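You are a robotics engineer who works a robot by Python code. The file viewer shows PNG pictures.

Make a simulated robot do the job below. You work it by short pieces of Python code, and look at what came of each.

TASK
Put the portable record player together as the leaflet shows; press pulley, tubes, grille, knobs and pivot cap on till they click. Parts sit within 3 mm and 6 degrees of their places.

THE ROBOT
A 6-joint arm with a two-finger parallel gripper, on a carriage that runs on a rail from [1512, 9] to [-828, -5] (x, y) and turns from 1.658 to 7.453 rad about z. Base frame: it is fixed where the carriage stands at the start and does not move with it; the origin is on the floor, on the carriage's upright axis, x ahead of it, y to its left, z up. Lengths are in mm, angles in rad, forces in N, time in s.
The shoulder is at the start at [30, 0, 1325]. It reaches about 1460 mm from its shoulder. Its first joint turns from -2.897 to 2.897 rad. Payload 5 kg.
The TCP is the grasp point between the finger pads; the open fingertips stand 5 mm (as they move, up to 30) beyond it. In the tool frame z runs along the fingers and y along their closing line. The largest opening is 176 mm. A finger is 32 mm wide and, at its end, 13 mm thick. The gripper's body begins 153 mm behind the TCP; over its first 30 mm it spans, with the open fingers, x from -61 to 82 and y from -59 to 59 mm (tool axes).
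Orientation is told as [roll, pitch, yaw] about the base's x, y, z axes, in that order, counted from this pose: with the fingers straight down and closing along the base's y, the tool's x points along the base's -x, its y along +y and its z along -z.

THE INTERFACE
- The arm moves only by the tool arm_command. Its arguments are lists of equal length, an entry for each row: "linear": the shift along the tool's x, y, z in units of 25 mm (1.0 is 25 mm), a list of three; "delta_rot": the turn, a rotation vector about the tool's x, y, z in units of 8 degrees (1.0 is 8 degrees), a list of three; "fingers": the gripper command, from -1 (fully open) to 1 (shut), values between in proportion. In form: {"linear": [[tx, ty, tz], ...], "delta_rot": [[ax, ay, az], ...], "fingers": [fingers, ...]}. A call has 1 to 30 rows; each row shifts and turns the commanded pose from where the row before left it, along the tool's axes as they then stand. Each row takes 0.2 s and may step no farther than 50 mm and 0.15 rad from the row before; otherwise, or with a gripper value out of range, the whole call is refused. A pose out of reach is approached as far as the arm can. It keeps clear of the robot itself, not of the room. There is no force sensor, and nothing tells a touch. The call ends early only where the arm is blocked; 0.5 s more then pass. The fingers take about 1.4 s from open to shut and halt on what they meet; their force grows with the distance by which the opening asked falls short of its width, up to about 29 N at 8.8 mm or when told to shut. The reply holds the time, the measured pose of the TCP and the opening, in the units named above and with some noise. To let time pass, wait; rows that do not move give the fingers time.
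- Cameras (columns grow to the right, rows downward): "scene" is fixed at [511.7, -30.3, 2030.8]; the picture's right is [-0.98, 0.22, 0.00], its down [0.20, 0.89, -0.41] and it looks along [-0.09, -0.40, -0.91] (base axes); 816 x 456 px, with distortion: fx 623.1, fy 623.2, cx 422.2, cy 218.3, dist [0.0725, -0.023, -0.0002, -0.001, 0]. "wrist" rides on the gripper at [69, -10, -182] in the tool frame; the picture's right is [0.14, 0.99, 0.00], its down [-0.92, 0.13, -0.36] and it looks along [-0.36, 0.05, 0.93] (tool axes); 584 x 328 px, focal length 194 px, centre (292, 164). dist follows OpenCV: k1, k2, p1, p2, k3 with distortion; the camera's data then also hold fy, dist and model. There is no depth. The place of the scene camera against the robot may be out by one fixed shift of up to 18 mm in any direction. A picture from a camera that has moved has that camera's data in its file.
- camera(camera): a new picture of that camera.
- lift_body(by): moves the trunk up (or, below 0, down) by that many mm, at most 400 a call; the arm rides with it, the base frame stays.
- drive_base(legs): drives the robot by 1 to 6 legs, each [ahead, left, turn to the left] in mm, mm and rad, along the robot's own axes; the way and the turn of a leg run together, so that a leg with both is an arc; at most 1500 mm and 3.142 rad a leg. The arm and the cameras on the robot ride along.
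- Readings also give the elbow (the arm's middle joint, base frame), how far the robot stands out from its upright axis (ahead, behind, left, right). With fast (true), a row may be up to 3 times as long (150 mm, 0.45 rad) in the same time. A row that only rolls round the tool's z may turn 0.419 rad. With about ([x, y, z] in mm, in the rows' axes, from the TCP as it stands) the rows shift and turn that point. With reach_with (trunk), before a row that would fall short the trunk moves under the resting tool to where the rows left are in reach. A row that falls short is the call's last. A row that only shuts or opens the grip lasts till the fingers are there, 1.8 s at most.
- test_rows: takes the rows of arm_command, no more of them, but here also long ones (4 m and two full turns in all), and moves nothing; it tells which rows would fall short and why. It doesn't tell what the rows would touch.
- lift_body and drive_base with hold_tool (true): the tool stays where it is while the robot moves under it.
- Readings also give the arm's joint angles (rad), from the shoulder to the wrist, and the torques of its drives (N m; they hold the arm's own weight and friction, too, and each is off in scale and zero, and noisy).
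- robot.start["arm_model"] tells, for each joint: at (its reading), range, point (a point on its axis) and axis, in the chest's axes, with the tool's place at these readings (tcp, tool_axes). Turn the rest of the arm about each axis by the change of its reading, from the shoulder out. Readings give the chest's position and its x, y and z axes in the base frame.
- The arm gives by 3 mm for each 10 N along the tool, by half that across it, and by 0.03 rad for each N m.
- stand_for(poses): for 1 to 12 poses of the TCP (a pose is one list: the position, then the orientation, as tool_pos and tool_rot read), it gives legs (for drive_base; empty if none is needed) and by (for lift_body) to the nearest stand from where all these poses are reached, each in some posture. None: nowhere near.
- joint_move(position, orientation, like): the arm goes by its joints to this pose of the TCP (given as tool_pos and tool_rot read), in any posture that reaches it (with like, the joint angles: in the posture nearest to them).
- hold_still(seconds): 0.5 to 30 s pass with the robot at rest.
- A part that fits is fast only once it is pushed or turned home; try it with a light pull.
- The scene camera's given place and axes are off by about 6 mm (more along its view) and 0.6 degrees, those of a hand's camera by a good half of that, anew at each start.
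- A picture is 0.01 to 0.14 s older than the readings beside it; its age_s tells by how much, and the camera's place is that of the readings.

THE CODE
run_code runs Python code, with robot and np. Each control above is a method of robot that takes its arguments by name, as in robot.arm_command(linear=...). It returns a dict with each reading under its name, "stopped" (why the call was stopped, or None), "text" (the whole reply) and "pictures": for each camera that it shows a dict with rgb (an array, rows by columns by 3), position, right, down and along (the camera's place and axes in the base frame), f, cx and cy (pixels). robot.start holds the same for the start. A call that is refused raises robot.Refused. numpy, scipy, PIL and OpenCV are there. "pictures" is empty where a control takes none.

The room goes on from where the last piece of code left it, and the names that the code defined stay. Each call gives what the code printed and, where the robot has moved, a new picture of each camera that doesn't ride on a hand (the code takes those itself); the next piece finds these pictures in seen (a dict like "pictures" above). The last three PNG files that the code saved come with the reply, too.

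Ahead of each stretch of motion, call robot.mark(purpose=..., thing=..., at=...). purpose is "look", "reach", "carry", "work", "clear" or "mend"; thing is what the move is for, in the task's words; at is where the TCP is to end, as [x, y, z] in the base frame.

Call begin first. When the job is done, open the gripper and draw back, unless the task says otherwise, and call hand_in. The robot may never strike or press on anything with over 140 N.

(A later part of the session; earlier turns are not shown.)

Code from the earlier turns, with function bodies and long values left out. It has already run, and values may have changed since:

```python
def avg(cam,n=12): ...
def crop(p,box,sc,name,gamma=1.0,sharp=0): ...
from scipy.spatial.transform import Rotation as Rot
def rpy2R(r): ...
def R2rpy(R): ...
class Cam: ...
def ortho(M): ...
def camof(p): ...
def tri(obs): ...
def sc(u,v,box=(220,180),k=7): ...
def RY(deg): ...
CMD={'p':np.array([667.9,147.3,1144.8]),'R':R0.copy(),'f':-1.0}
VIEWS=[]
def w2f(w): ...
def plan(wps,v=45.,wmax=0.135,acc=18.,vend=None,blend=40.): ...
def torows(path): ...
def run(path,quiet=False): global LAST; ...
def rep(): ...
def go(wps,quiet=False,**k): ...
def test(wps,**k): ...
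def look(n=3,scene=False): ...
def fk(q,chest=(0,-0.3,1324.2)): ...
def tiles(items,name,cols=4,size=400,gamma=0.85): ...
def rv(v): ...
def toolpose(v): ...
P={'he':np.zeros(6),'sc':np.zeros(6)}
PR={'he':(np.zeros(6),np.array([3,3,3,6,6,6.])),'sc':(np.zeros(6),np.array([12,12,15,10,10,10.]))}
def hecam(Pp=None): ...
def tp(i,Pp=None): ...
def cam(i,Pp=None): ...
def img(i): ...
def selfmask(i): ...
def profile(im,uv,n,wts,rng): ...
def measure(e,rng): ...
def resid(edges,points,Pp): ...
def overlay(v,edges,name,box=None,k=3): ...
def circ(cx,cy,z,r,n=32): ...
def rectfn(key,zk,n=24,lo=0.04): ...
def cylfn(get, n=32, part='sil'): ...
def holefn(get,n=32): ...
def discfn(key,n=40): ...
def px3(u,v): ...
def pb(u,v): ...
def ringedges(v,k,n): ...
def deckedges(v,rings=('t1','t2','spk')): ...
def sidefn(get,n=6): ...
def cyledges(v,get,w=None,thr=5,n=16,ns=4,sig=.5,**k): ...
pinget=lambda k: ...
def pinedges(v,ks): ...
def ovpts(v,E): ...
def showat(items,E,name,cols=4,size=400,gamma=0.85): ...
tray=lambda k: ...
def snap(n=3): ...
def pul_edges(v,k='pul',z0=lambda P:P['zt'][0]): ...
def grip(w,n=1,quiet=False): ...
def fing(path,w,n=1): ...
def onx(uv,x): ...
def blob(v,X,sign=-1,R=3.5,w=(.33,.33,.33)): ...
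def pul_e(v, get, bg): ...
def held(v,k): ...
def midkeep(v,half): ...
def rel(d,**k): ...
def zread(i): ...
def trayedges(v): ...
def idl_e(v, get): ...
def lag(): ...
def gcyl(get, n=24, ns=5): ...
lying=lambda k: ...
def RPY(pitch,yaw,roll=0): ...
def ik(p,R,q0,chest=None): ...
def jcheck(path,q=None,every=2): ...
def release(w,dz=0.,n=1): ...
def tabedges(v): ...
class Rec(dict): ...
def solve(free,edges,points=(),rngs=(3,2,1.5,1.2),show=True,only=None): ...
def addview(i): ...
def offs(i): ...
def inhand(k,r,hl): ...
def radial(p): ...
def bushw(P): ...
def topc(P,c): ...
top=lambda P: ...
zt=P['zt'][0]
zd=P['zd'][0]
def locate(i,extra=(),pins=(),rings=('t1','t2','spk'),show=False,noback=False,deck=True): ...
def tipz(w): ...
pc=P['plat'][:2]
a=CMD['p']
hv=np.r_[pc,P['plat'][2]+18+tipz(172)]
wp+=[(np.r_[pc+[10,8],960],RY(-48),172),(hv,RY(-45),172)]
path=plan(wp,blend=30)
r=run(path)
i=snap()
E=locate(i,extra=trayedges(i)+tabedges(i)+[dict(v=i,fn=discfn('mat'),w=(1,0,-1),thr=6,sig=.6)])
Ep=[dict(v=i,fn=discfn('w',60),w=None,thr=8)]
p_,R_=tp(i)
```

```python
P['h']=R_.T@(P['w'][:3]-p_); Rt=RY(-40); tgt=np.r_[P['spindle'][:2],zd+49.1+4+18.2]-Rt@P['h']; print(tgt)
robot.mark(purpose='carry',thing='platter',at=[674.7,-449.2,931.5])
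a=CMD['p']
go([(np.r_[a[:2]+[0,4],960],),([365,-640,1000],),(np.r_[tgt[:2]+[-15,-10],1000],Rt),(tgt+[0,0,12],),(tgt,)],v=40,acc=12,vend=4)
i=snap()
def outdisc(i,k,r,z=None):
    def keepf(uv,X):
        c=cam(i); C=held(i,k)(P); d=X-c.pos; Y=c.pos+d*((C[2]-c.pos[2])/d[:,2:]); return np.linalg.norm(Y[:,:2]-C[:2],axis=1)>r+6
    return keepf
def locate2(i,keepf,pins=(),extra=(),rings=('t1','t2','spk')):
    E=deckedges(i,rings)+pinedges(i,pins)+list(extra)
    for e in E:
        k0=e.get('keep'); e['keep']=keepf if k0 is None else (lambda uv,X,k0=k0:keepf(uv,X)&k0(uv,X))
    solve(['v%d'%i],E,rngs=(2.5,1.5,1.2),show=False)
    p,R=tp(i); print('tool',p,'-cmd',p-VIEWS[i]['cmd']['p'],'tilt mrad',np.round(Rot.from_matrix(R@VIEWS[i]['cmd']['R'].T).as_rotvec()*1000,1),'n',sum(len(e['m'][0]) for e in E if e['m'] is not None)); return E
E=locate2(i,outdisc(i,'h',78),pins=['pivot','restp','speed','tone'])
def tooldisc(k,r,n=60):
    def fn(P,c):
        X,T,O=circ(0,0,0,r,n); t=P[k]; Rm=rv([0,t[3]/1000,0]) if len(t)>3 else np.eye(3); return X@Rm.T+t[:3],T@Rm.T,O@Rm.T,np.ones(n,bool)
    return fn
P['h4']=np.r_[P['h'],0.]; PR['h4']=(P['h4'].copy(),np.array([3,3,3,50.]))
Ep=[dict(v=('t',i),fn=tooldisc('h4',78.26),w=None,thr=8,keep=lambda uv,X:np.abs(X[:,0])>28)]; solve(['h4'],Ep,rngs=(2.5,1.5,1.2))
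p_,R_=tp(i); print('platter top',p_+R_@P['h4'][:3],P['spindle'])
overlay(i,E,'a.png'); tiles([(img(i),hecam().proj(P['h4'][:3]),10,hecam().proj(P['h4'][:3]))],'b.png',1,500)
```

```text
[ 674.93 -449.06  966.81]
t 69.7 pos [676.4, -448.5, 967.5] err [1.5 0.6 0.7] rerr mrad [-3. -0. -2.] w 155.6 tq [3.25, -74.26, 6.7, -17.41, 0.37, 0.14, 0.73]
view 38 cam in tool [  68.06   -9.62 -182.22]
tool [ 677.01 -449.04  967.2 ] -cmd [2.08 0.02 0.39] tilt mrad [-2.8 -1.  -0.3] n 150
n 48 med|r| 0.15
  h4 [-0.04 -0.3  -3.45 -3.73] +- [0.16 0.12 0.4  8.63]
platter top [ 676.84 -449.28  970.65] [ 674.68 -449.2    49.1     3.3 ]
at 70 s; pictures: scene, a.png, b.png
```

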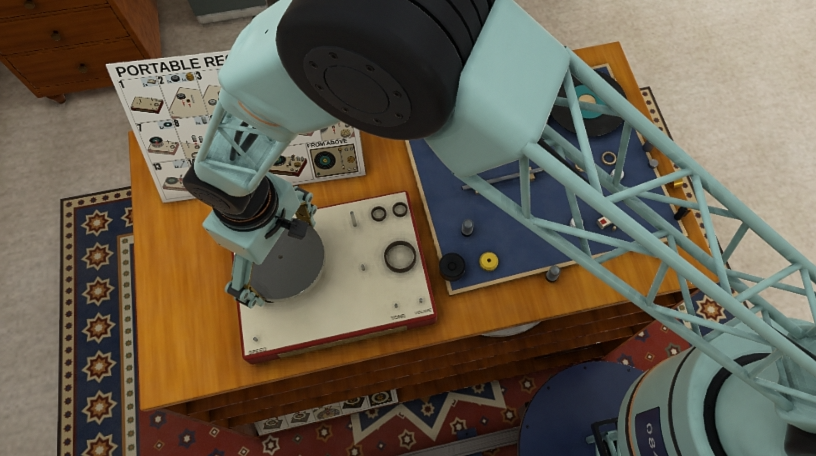

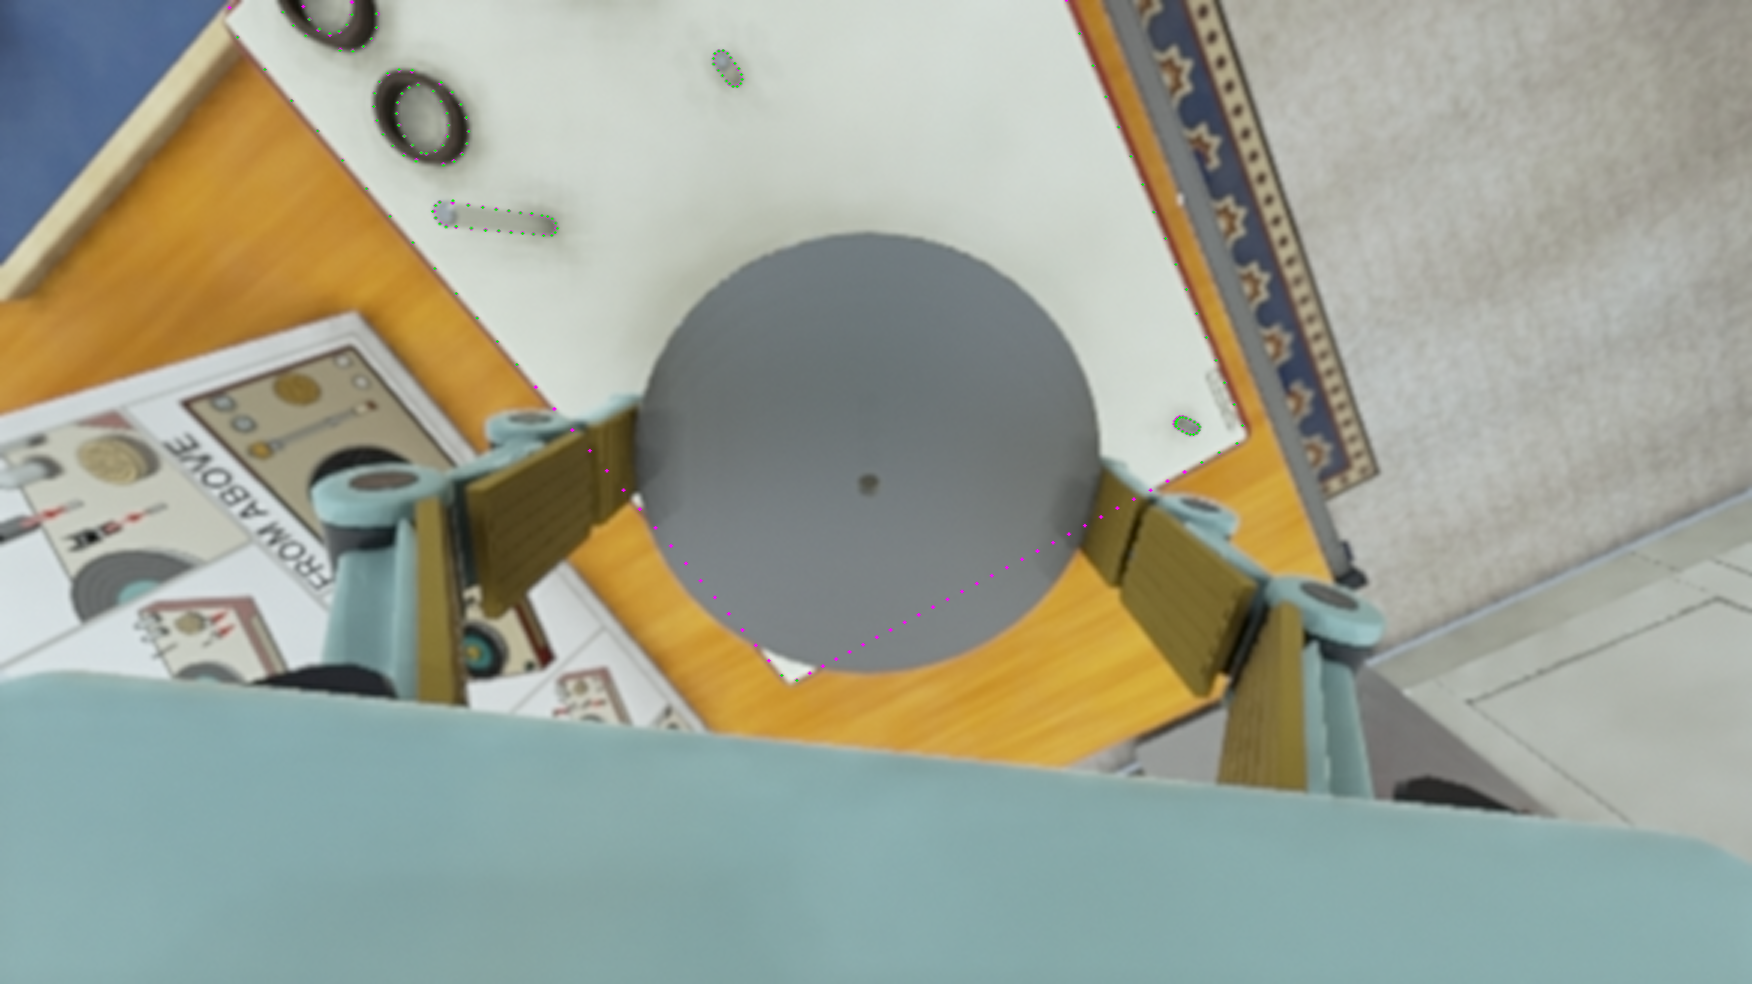

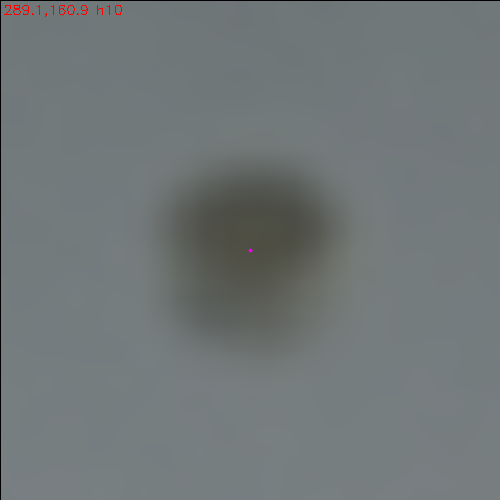

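```python
P['h']=np.array([0.25,-0.3,-4.4])
def spin_loc(r=78):
    i=snap(); locate2(i,outdisc(i,'h',r),pins=['pivot','restp','speed','tone']); c=held(i,'h')(P); print('  part',c,'off',c[:2]-P['spindle'][:2]); return i,c
rel([-1.7,0,-2],v=3,acc=3,vend=2); i,c=spin_loc()
d=P['spindle'][:2]-c[:2]
if np.linalg.norm(d)<1.3:
    go([(CMD['p']+np.r_[d*0.8,-1],),(CMD['p']+np.r_[d*0.8,-6.5],)],v=2.5,acc=3,vend=2.5,blend=0.5); i,c=spin_loc()
```

```text
t 70.4 pos [674.8, -449.0, 965.5] err [1.6 0.1 0.7] rerr mrad [-3. -0. -2.] w 155.6 tq [3.92, -75.39, 6.14, -19.41, 0.61, 0.04, 0.51]
view 39 cam in tool [  68.77  -10.48 -182.32]
tool [ 675.22 -448.6   965.16] -cmd [1.99 0.46 0.35] tilt mrad [-2.7 -0.3 -0.5] n 151
  part [ 674.83 -448.66  969.56] off [0.16 0.54]
t 71.3 pos [673.6, -448.3, 959.5] err [0.5 1.2 1.2] rerr mrad [-3. -0. -2.] w 155.6 tq [3.39, -73.38, 6.49, -16.82, 0.67, 0.27, 0.4]
view 40 cam in tool [  68.82  -11.05 -182.62]
tool [ 673.8  -449.1   959.55] -cmd [0.69 0.39 1.23] tilt mrad [-2.  -0.2 -0.5] n 150
  part [ 673.41 -449.16  963.95] off [-1.26  0.04]
at 71 s; pictures: scene
```

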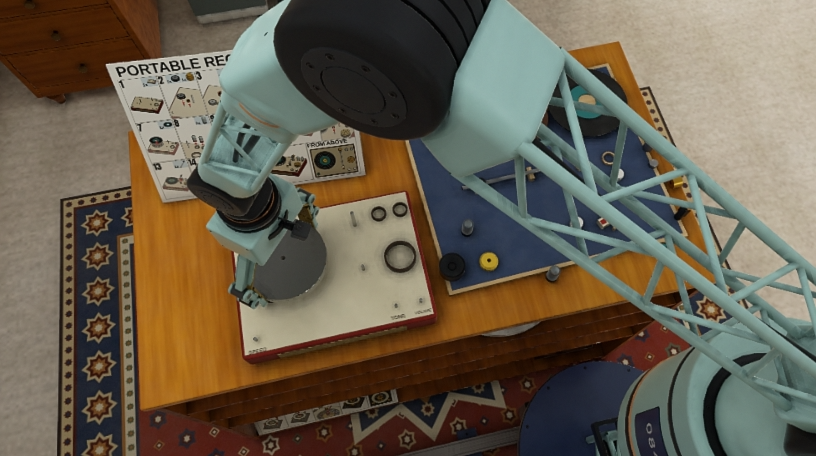

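```python
Ep=[dict(v=('t',i),fn=tooldisc('h4',78.26),w=None,thr=8,keep=lambda uv,X:np.abs(X[:,0])>28)]; solve(['h4'],Ep,rngs=(2.5,1.5,1.2))
if abs(P['h4'][2]+3.45)<0.8:
    go([(CMD['p']+[0.9,0,-6],)],v=3,acc=3,vend=3); i,c=spin_loc()
    if offs(i)[2]<2:
        go([(np.r_[CMD['p'][:2],zd+17.7+18.2-4.4-1.2],)],v=8,acc=4,vend=2); i,c=spin_loc()
tiles([(img(j),hecam().proj(P['h4'][:3]),10) for j in (39,40,i)],'b.png',3,400)
```

```text
n 48 med|r| 0.18
  h4 [-0.05 -0.32 -3.55 -2.27] +- [0.17 0.13 0.41 8.84]
t 72.3 pos [673.8, -449.8, 952.8] err [-0.2 -0.3  0.5] rerr mrad [-4. -0.  0.] w 155.6 tq [2.94, -73.4, 4.86, -17.14, 0.45, 0.13, 0.42]
view 41 cam in tool [  67.6    -8.77 -183.18]
tool [ 674.42 -449.68  952.9 ] -cmd [ 0.41 -0.19  0.59] tilt mrad [-2.6 -0.4 -0.4] n 149
  part [ 674.03 -449.74  957.3 ] off [-0.64 -0.54]
t 73.7 pos [674.1, -448.8, 931.2] err [0.1 0.7 0.7] rerr mrad [-2.  1.  0.] w 155.6 tq [3.49, -76.58, 6.12, -16.67, 0.37, 0.08, 0.51]
view 42 cam in tool [  68.41   -8.69 -182.05]
tool [ 674.63 -449.06  930.44] -cmd [ 0.62  0.43 -0.08] tilt mrad [-2.8 -0.8 -0.4] n 148
  part [ 674.24 -449.12  934.84] off [-0.44  0.08]
at 74 s; pictures: scene, b.png
```

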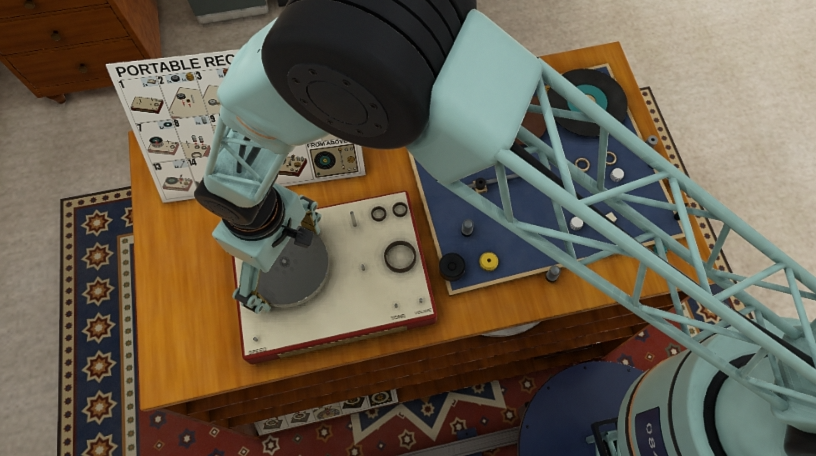

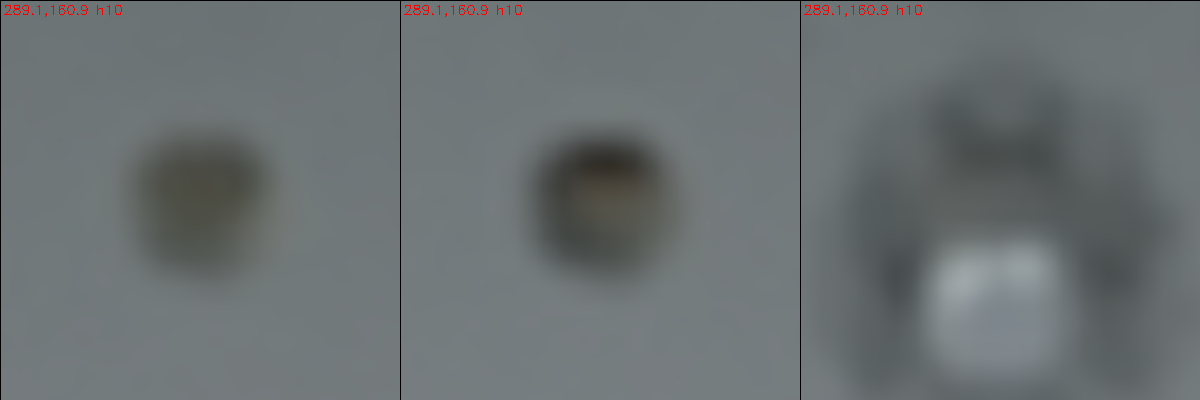

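```python
for k in range(3):
    rel([0,0,-2.5],v=2.5,acc=3,vend=2); i,c=spin_loc()
    if offs(i)[2]>1.3: break
Ep=[dict(v=('t',i),fn=tooldisc('h4',78.26),w=None,thr=8,keep=lambda uv,X:np.abs(X[:,0])>28)]; solve(['h4'],Ep,rngs=(2.5,1.5,1.2))
```

```text
t 74.4 pos [674.9, -449.0, 928.4] err [0.9 0.5 0.4] rerr mrad [-1.  2.  0.] w 155.6 tq [2.96, -74.91, 6.99, -16.94, 0.32, 0.17, 0.75]
view 43 cam in tool [  70.41   -9.54 -182.91]
tool [ 674.75 -449.08  928.16] -cmd [0.74 0.41 0.14] tilt mrad [-2.3  0.4 -0.5] n 144
  part [ 674.37 -449.14  932.56] off [-0.31  0.06]
t 75.0 pos [674.5, -449.5, 926.0] err [ 0.5 -0.   0.5] rerr mrad [-1.  2.  0.] w 155.6 tq [3.66, -77.38, 6.97, -17.48, 0.43, 0.34, 0.58]
view 44 cam in tool [  69.56  -10.4  -181.71]
tool [ 674.68 -449.08  925.45] -cmd [ 0.67  0.41 -0.07] tilt mrad [-2.3 -0.5 -0.2] n 143
  part [ 674.29 -449.14  929.85] off [-0.38  0.06]
t 75.6 pos [674.4, -449.6, 923.9] err [ 0.4 -0.1  0.9] rerr mrad [-1.  2.  0.] w 155.6 tq [3.86, -73.86, 6.38, -17.72, 0.41, 0.3, 0.58]
view 45 cam in tool [  69.36   -9.71 -183.31]
tool [ 674.75 -449.12  924.07] -cmd [0.74 0.37 1.05] tilt mrad [-2.3 -0.3 -0.4] n 139
  part [ 674.37 -449.18  928.47] off [-0.31  0.01]
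n 46 med|r| 0.31
  h4 [-0.06 -0.21 -3.68 -0.54] +- [0.18 0.14 0.45 9.52]
at 76 s; pictures: scene
```

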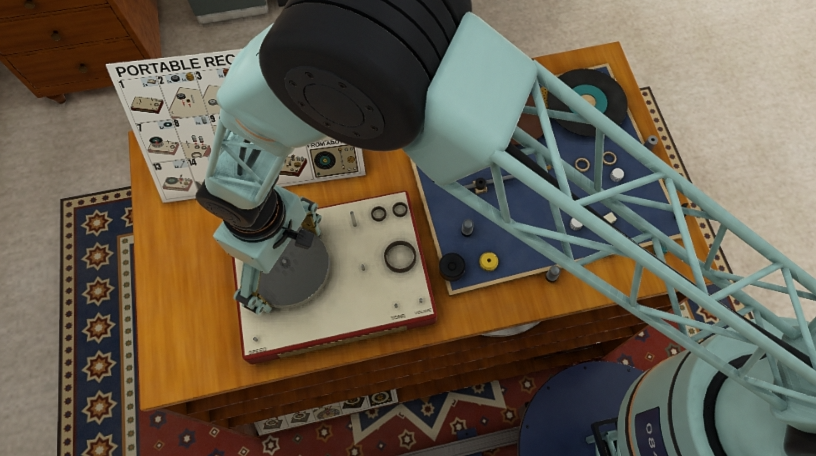

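```python
rel([0,0,-1.5],v=2,acc=3,vend=2); i,c=spin_loc()
if offs(i)[2]>2:
    robot.mark(purpose='clear',thing='platter',at=[674,-449.5,990])
    run([(CMD['p']+[0,0,1.5],CMD['R'],w2f(150))]+[(CMD['p']+[0,0,1.5],CMD['R'],w2f(171))])
    i=snap(); E=locate2(i,outdisc(i,'h',78),pins=['pivot','restp','speed','tone'])
    P['w']=np.r_[c,78.26]; PR['w']=(P['w'].copy(),np.array([3,3,3,.1])); Ep=[dict(v=i,fn=discfn('w',60),w=None,thr=8)]; solve(['w'],Ep,rngs=(2,1.2))
    overlay(i,E+Ep,'a.png')
```

```text
t 76.1 pos [674.8, -449.8, 922.7] err [ 0.8 -0.3  1.2] rerr mrad [-2.  1.  0.] w 155.6 tq [3.61, -74.41, 7.68, -17.71, 0.42, 0.14, 0.51]
view 46 cam in tool [  67.8    -9.88 -182.95]
tool [ 674.86 -449.16  922.31] -cmd [0.85 0.33 0.79] tilt mrad [-3.1 -0.9 -0.2] n 142
  part [ 674.47 -449.21  926.71] off [-0.2  -0.01]
at 76 s; pictures: scene
```

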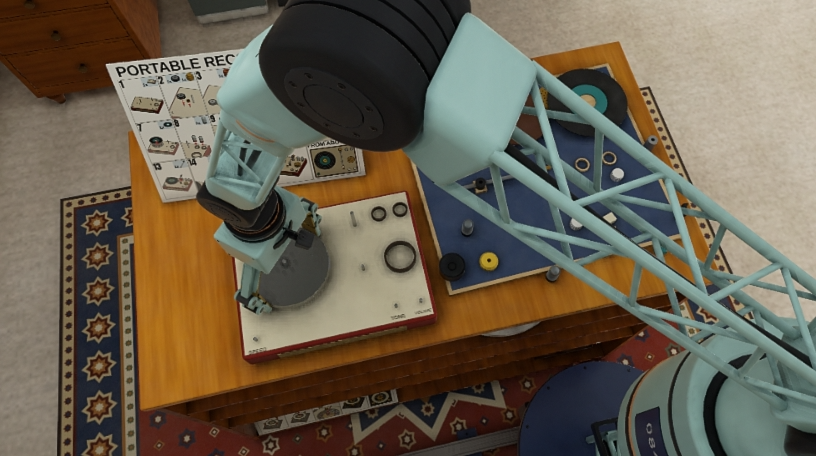

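```python
rel([0,0,-5],v=2.5,acc=3,vend=2); i,c=spin_loc()
Ep=[dict(v=('t',i),fn=tooldisc('h4',78.26),w=None,thr=8,keep=lambda uv,X:np.abs(X[:,0])>28)]; solve(['h4'],Ep,rngs=(2.5,1.5,1.2))
```

```text
t 76.8 pos [674.5, -449.0, 921.7] err [0.5 0.5 5.2] rerr mrad [-2. -2. -1.] w 155.6 tq [4.55, -66.1, 6.1, -13.79, 0.36, 0.52, 0.52]
view 47 cam in tool [  67.87  -10.61 -182.6 ]
tool [ 674.92 -449.19  921.16] -cmd [0.91 0.3  4.64] tilt mrad [-3.  -4.5 -0.1] n 140
  part [ 674.51 -449.24  925.56] off [-0.16 -0.05]
n 44 med|r| 0.24
  h4 [-0.07 -0.25 -3.65  0.09] +- [0.18 0.14 0.46 9.63]
at 77 s; pictures: scene
```

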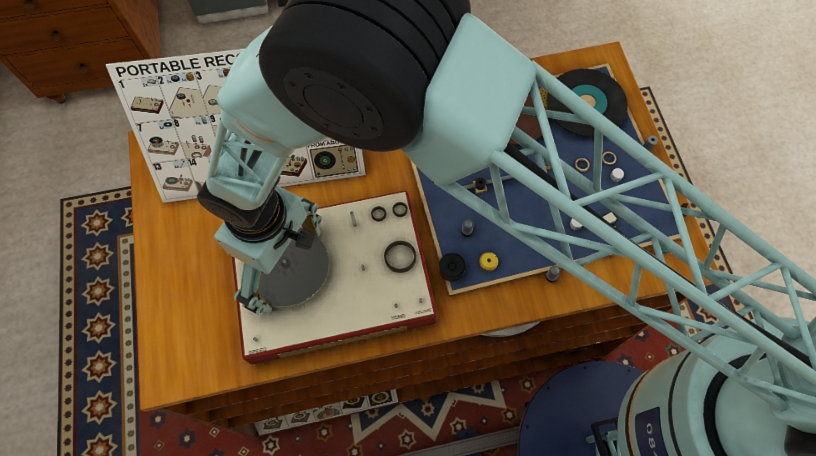

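```python
robot.mark(purpose='clear',thing='platter',at=[674,-449.5,990])
a=CMD['p']+[0,0,4.2]
run([(a,CMD['R'],w2f(146)),(a,CMD['R'],w2f(170)),(a,CMD['R'],w2f(170))],quiet=True)
robot.mark(purpose='reach',thing='mat',at=[149.9,-704.3,877])
mc=P['mat'][:2]; hv=np.r_[mc,P['mat'][2]+14+tipz(152)]
go([(np.r_[a[:2],1000],None,170),([400,-590,1000],RY(-25),160),(np.r_[mc+[15,8],945],RY(-10),152),(hv,)],blend=25)
i=snap(); E=locate(i,extra=trayedges(i)+tabedges(i)+[dict(v=i,fn=discfn('lab'),w=(0,.5,.5),thr=10,sig=.6)]); iH=i
P['w']=P['mat'][:4].copy(); PR['w']=(P['w'].copy(),np.array([5,5,.3,.3])); Ep=[dict(v=i,fn=discfn('w',60),w=(1,0,-1),thr=6)]; solve(['w'],Ep,rngs=(2,1.2))
overlay(i,E+Ep,'a.png')
tiles([(img(37),(167,17),12),(img(37),(185,100),14),(img(36),(185,29),12),(img(i),cam(i).proj(P['mat'][:3]),12)],'b.png',4,450,0.6)
```

```text
t 81.9 pos [151.4, -704.3, 893.3] err [1.5 0.  2. ] rerr mrad [0. 6. 2.] w 152.9 tq [3.47, -68.34, 7.85, -12.13, 0.41, 0.21, 0.68]
view 48 cam in tool [  68.95  -10.92 -180.38]
tool [ 150.79 -704.61  893.13] -cmd [ 0.9  -0.27  1.81] tilt mrad [-0.1  3.2  0.4] n 68
n 56 med|r| 0.19
  w [ 150.36 -704.98  865.31   68.54] +- [0.15 0.11 0.29 0.12]
at 82 s; pictures: scene, a.png, b.png
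```

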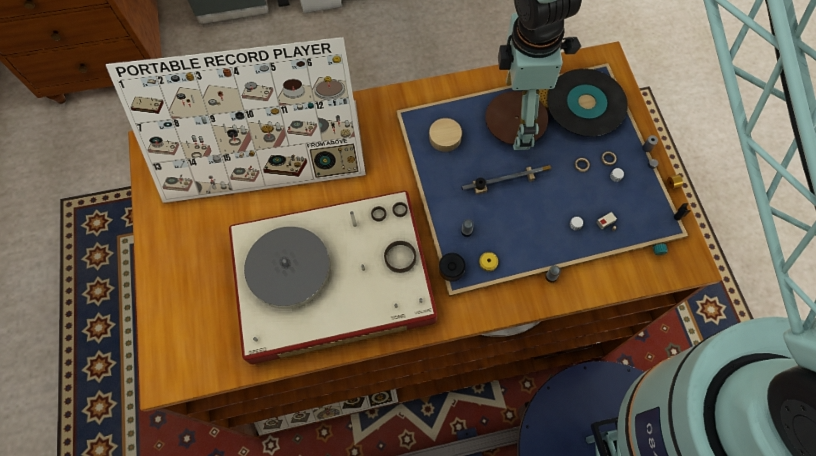

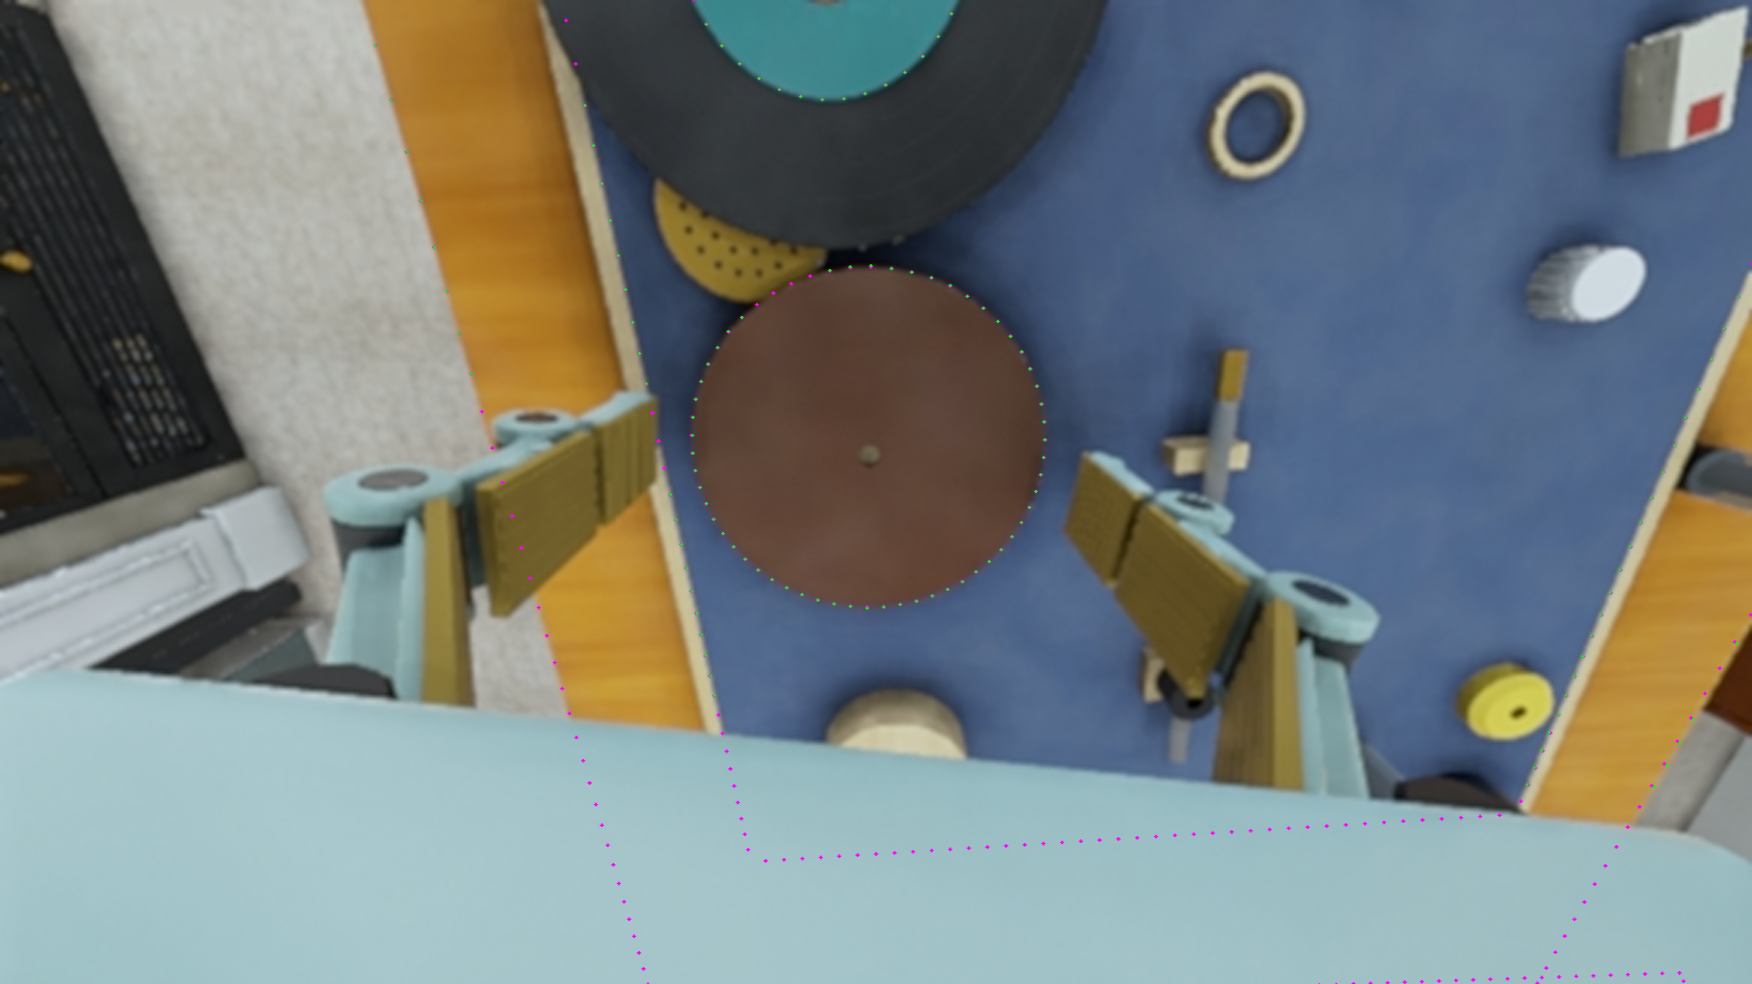

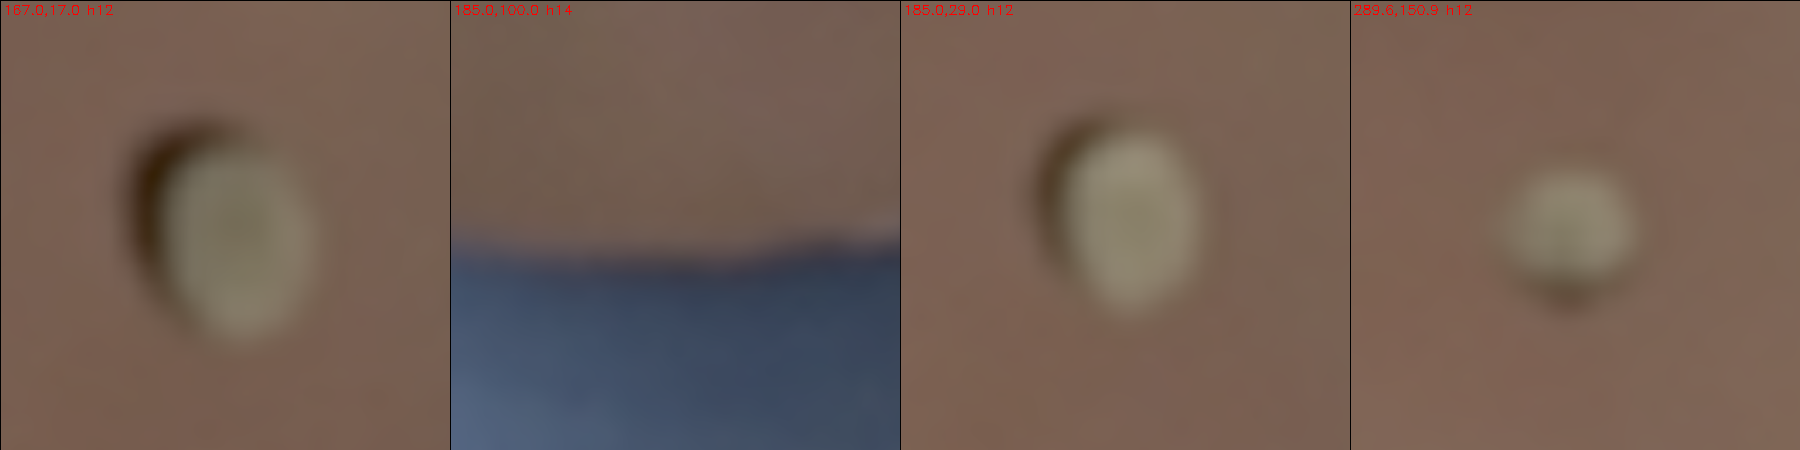

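```python
run(fing(plan([(np.r_[CMD['p'][:2]+[-0.3,-0.35],874.4],)],v=10,acc=8,vend=4),124))
i=snap(); E=locate(i,extra=trayedges(i)+tabedges(i)+[dict(v=i,fn=discfn('lab'),w=(0,.5,.5),thr=10,sig=.6)]); iG=i
Ep=[dict(v=i,fn=discfn('w',60),w=(1,0,-1),thr=6)]; solve(['w'],Ep,rngs=(2,1.2))
p_,R_=tp(i); print('top centre in tool',R_.T@(P['w'][:3]-p_))
overlay(i,E+Ep,'a.png',(150,60,440,240),5)
```

```text
t 83.5 pos [149.9, -703.3, 874.4] err [0.3 1.4 0. ] rerr mrad [-2. -3.  2.] w 133.7 tq [3.07, -68.62, 6.32, -11.21, 0.23, 0.09, 0.73]
view 49 cam in tool [  68.15  -10.26 -181.9 ]
tool [ 149.78 -704.22  875.1 ] -cmd [0.19 0.47 0.7 ] tilt mrad [-1.3 -3.8  0.9] n 51
n 44 med|r| 0.25
  w [ 150.57 -704.63  865.35   68.64] +- [0.15 0.14 0.28 0.12]
top centre in tool [-0.81 -0.26  9.75]
at 84 s; pictures: scene, a.png
```

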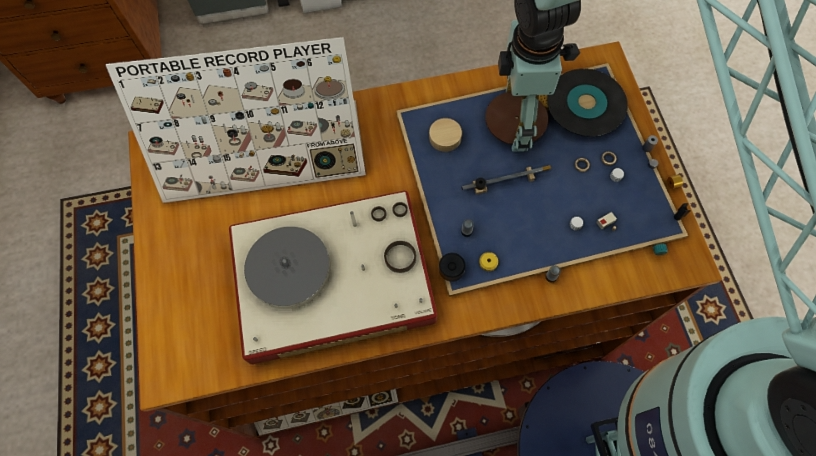

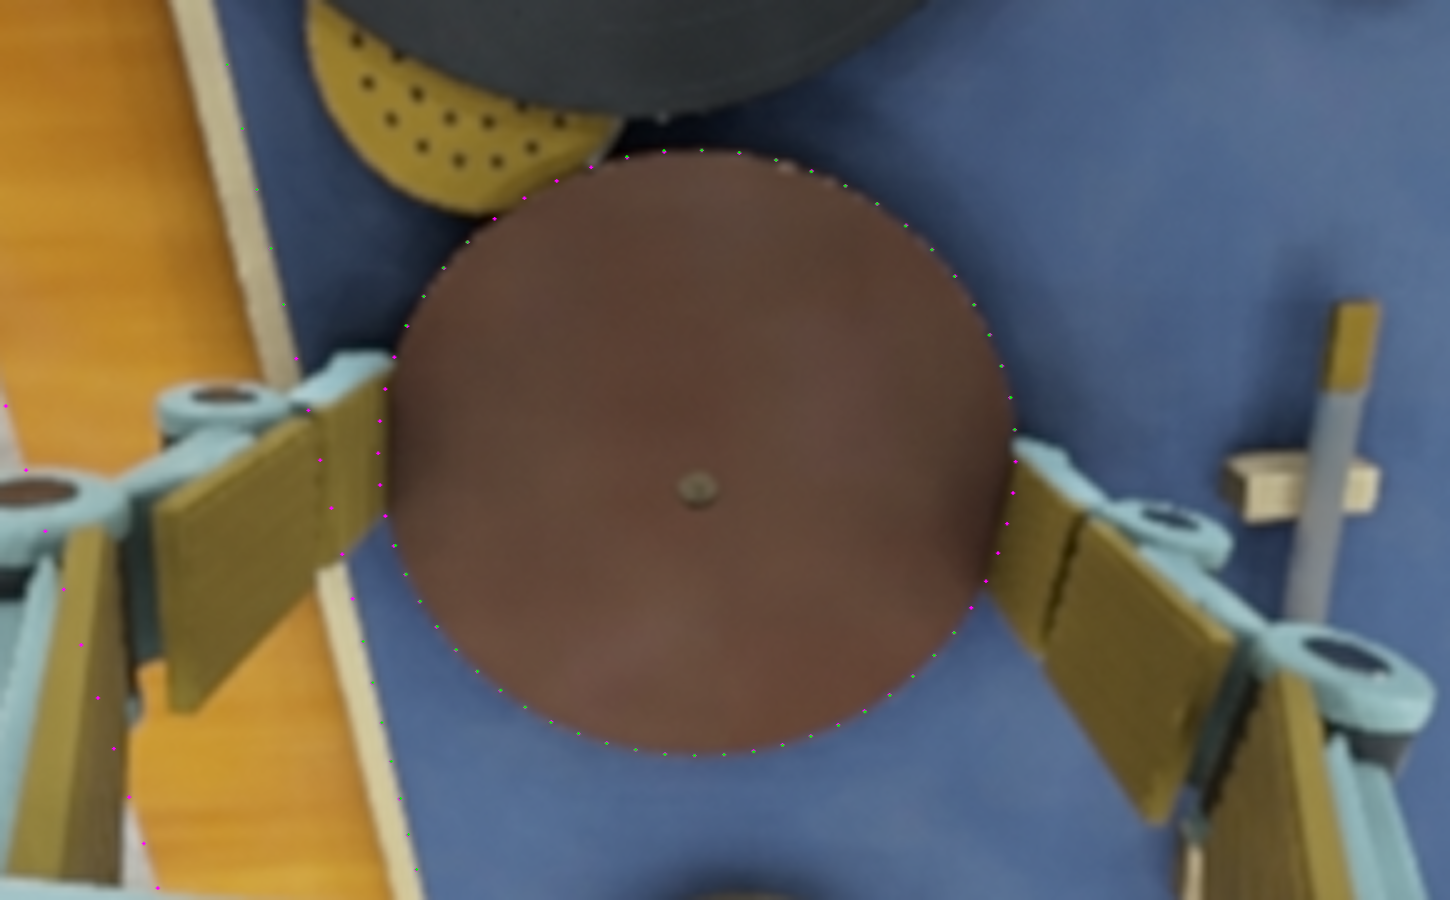

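```python
P['h']=R_.T@(P['w'][:3]-p_); Rt=RY(-35); tgt=np.r_[P['spindle'][:2]+[-0.9,-0.3],zd+49.1+3+3.5]-Rt@P['h']; print(tgt)
robot.mark(purpose='carry',thing='mat',at=[674.7,-449.2,943])
a=CMD['p']
go([(np.r_[a[:2]+[0,3],945],),([300,-630,1000],),(np.r_[tgt[:2]+[-15,-6],1000],Rt),(tgt+[0,0,12],),(tgt,)],v=40,acc=12,vend=4)
i,c=spin_loc(78)
P['h4']=np.r_[P['h'],0.]; PR['h4']=(P['h4'].copy(),np.array([3,3,.5,100.]))
Ep=[dict(v=('t',i),fn=tooldisc('h4',68.55),w=None,thr=5,keep=lambda uv,X:np.abs(X[:,0])>26)]; solve(['h4'],Ep,rngs=(3,2,1.5,1.2))
p_,R_=tp(i); print('mat',p_+R_@P['h4'][:3],P['spindle'])
overlay(('t',i),Ep,'a.png',(150,60,440,240),5)
```

```text
[ 673.26 -448.82  965.57]
t 88.1 pos [673.8, -449.4, 966.4] err [ 0.5 -0.6  0.8] rerr mrad [ 4.  2. -5.] w 133.7 tq [3.53, -70.95, 6.39, -15.95, 0.38, 0.06, 0.56]
view 50 cam in tool [  68.51   -8.78 -182.25]
tool [ 674.28 -448.73  965.85] -cmd [1.01 0.09 0.27] tilt mrad [ 4.4  0.3 -2.5] n 143
  part [ 674.79 -449.36  956.09] off [ 0.11 -0.17]
n 45 med|r| 0.32
  h4 [-1.43  0.08 10.   19.77] +- [0.14 0.15 0.4  8.77]
mat [ 675.49 -449.44  955.84] [ 674.68 -449.2    49.1     3.3 ]
at 88 s; pictures: scene, a.png
```

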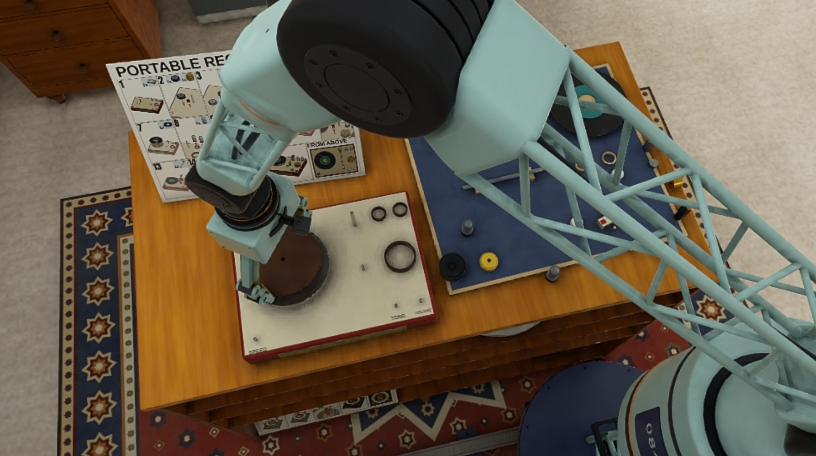

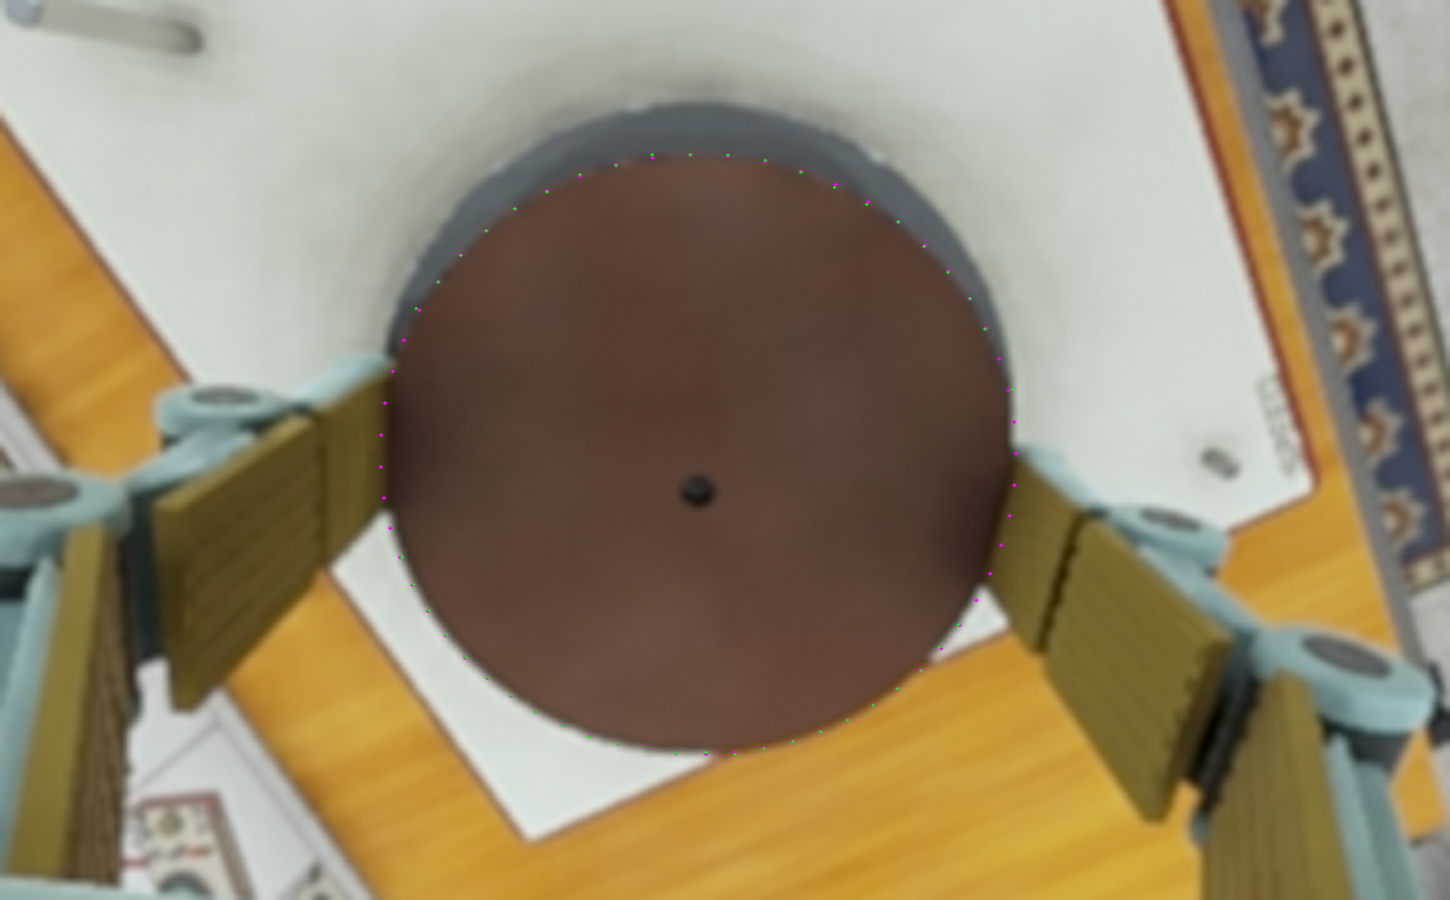

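```python
go([(CMD['p']+[-0.2,0.2,-8.5],)],v=3,acc=3,vend=3); i,c=spin_loc()
Ep=[dict(v=('t',i),fn=tooldisc('h4',68.55),w=None,thr=5,keep=lambda uv,X:np.abs(X[:,0])>26)]; solve(['h4'],Ep,rngs=(3,2,1.5,1.2))
if offs(i)[2]<1.5 and abs(P['h4'][3])<60:
    go([(np.r_[CMD['p'][:2],943.2],)],v=6,acc=4,vend=2); i,c=spin_loc()
tiles([(img(j),hecam().proj(P['h4'][:3]),10) for j in (50,51,i)],'b.png',3,400)
```

```text
t 89.1 pos [673.6, -448.4, 962.2] err [0.5 0.2 5.1] rerr mrad [ 1. -2. -2.] w 133.7 tq [3.8, -62.9, 7.2, -13.54, 0.44, 0.48, 0.61]
view 51 cam in tool [  67.93   -9.52 -181.59]
tool [ 673.56 -448.59  961.15] -cmd [0.5  0.03 4.08] tilt mrad [ 3.5 -2.1 -2.3] n 143
  part [ 674.1  -449.24  951.39] off [-0.58 -0.04]
n 41 med|r| 0.32
  h4 [-1.08 -0.03 10.   11.81] +- [0.15 0.16 0.41 9.07]
at 89 s; pictures: scene, b.png
```

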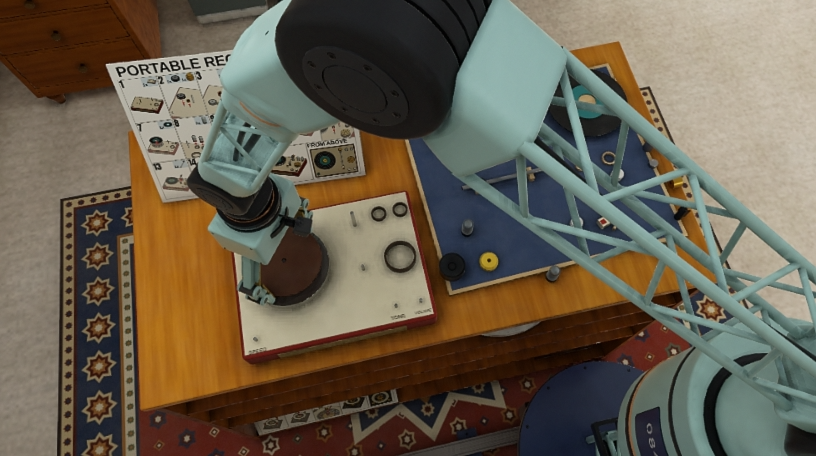

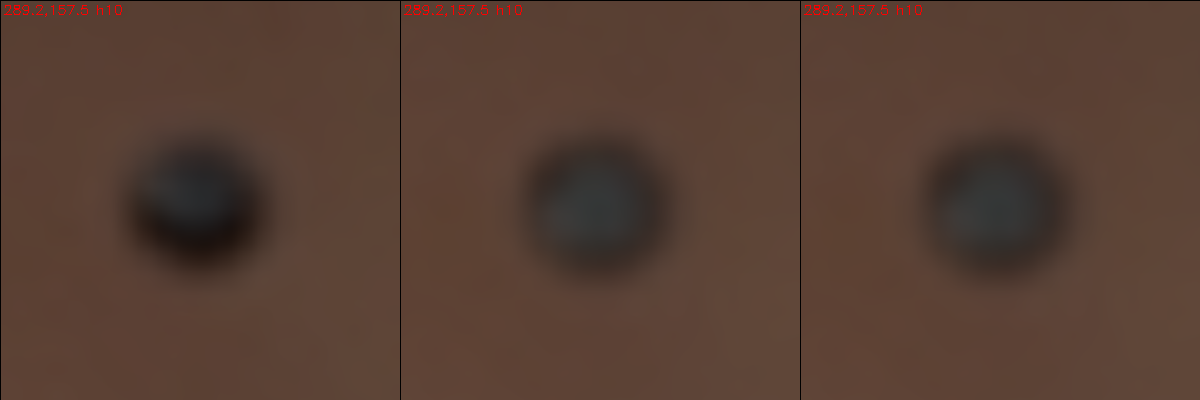

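```python
robot.mark(purpose='mend',thing='mat',at=[674.2,-449,943])
go([(CMD['p']+[0.2,-0.1,4.2],),(CMD['p']+[0.8,-0.45,4.2],)],v=3,acc=3,vend=1,blend=0.2); i,c=spin_loc()
tiles([(img(j),hecam().proj(P['h4'][:3]),10) for j in (50,51,i)],'b.png',3,400,0.6)
```

```text
t 89.9 pos [673.5, -448.5, 962.6] err [-0.4  0.6  1.3] rerr mrad [ 5.  0. -2.] w 133.7 tq [4.4, -69.71, 6.87, -15.86, 0.42, 0.17, 0.61]
view 52 cam in tool [  67.84  -10.67 -180.94]
tool [ 673.64 -448.64  961.43] -cmd [-0.23  0.43  0.15] tilt mrad [ 4.8  1.7 -2.5] n 144
  part [ 674.13 -449.27  951.67] off [-0.54 -0.08]
at 90 s; pictures: scene, b.png
```

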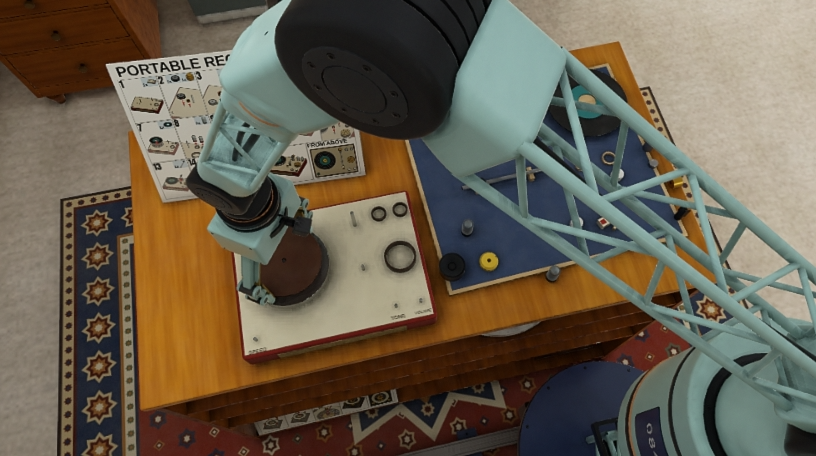

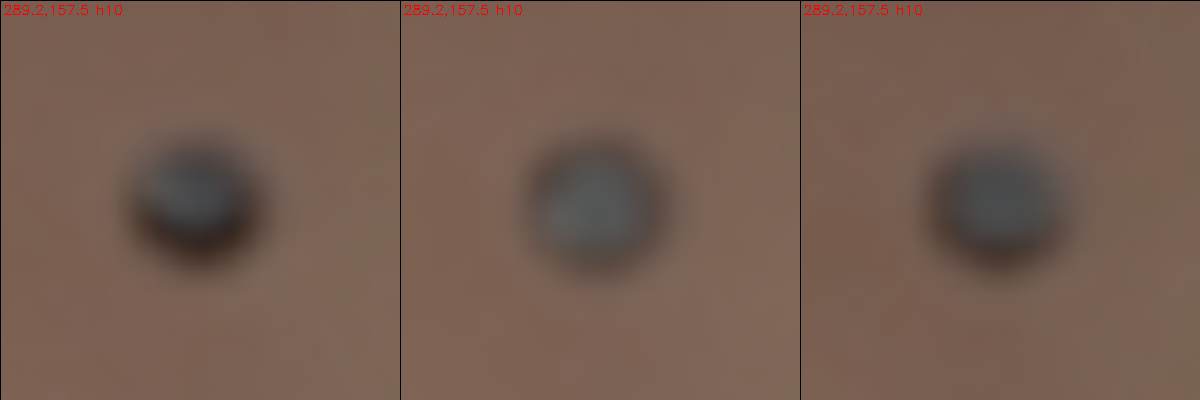

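```python
go([(CMD['p']+[0.35,-0.1,1.6],)],v=3,acc=3,vend=2); i,c=spin_loc()
Ep=[dict(v=('t',i),fn=tooldisc('h4',68.55),w=None,thr=5,keep=lambda uv,X:np.abs(X[:,0])>26)]; solve(['h4'],Ep,rngs=(3,2,1.5,1.2))
uv=blob(i,hecam().proj(P['h4'][:3]),R=5,w=(1,0,0)); d=hecam().ray(uv); print('hole in tool',hecam().pos+d*(10.3-hecam().pos[2])/d[2])
p_,R_=tp(i); print('spindle tip in tool',R_.T@(np.r_[P['spindle'][:2],zd+49.1]-p_))
tiles([(img(j),hecam().proj(P['h4'][:3]),10) for j in (50,51,52,i)],'b.png',4,400,0.6)
```

```text
t 90.3 pos [673.3, -448.8, 964.3] err [-0.9  0.4  1.4] rerr mrad [ 5.  0. -2.] w 133.7 tq [3.03, -69.18, 6.9, -15.85, 0.59, 0.13, 0.46]
view 53 cam in tool [  67.39   -8.88 -181.94]
tool [ 674.33 -448.88  963.61] -cmd [0.12 0.28 0.73] tilt mrad [ 5.3  0.5 -2.4] n 142
  part [ 674.84 -449.51  953.85] off [ 0.16 -0.32]
n 41 med|r| 0.32
  h4 [-1.45  0.09 10.05 18.12] +- [0.15 0.17 0.42 9.03]
hole in tool [-1.76  0.02 10.3 ]
spindle tip in tool [-0.51 -0.12 14.29]
at 90 s; pictures: scene, b.png
```

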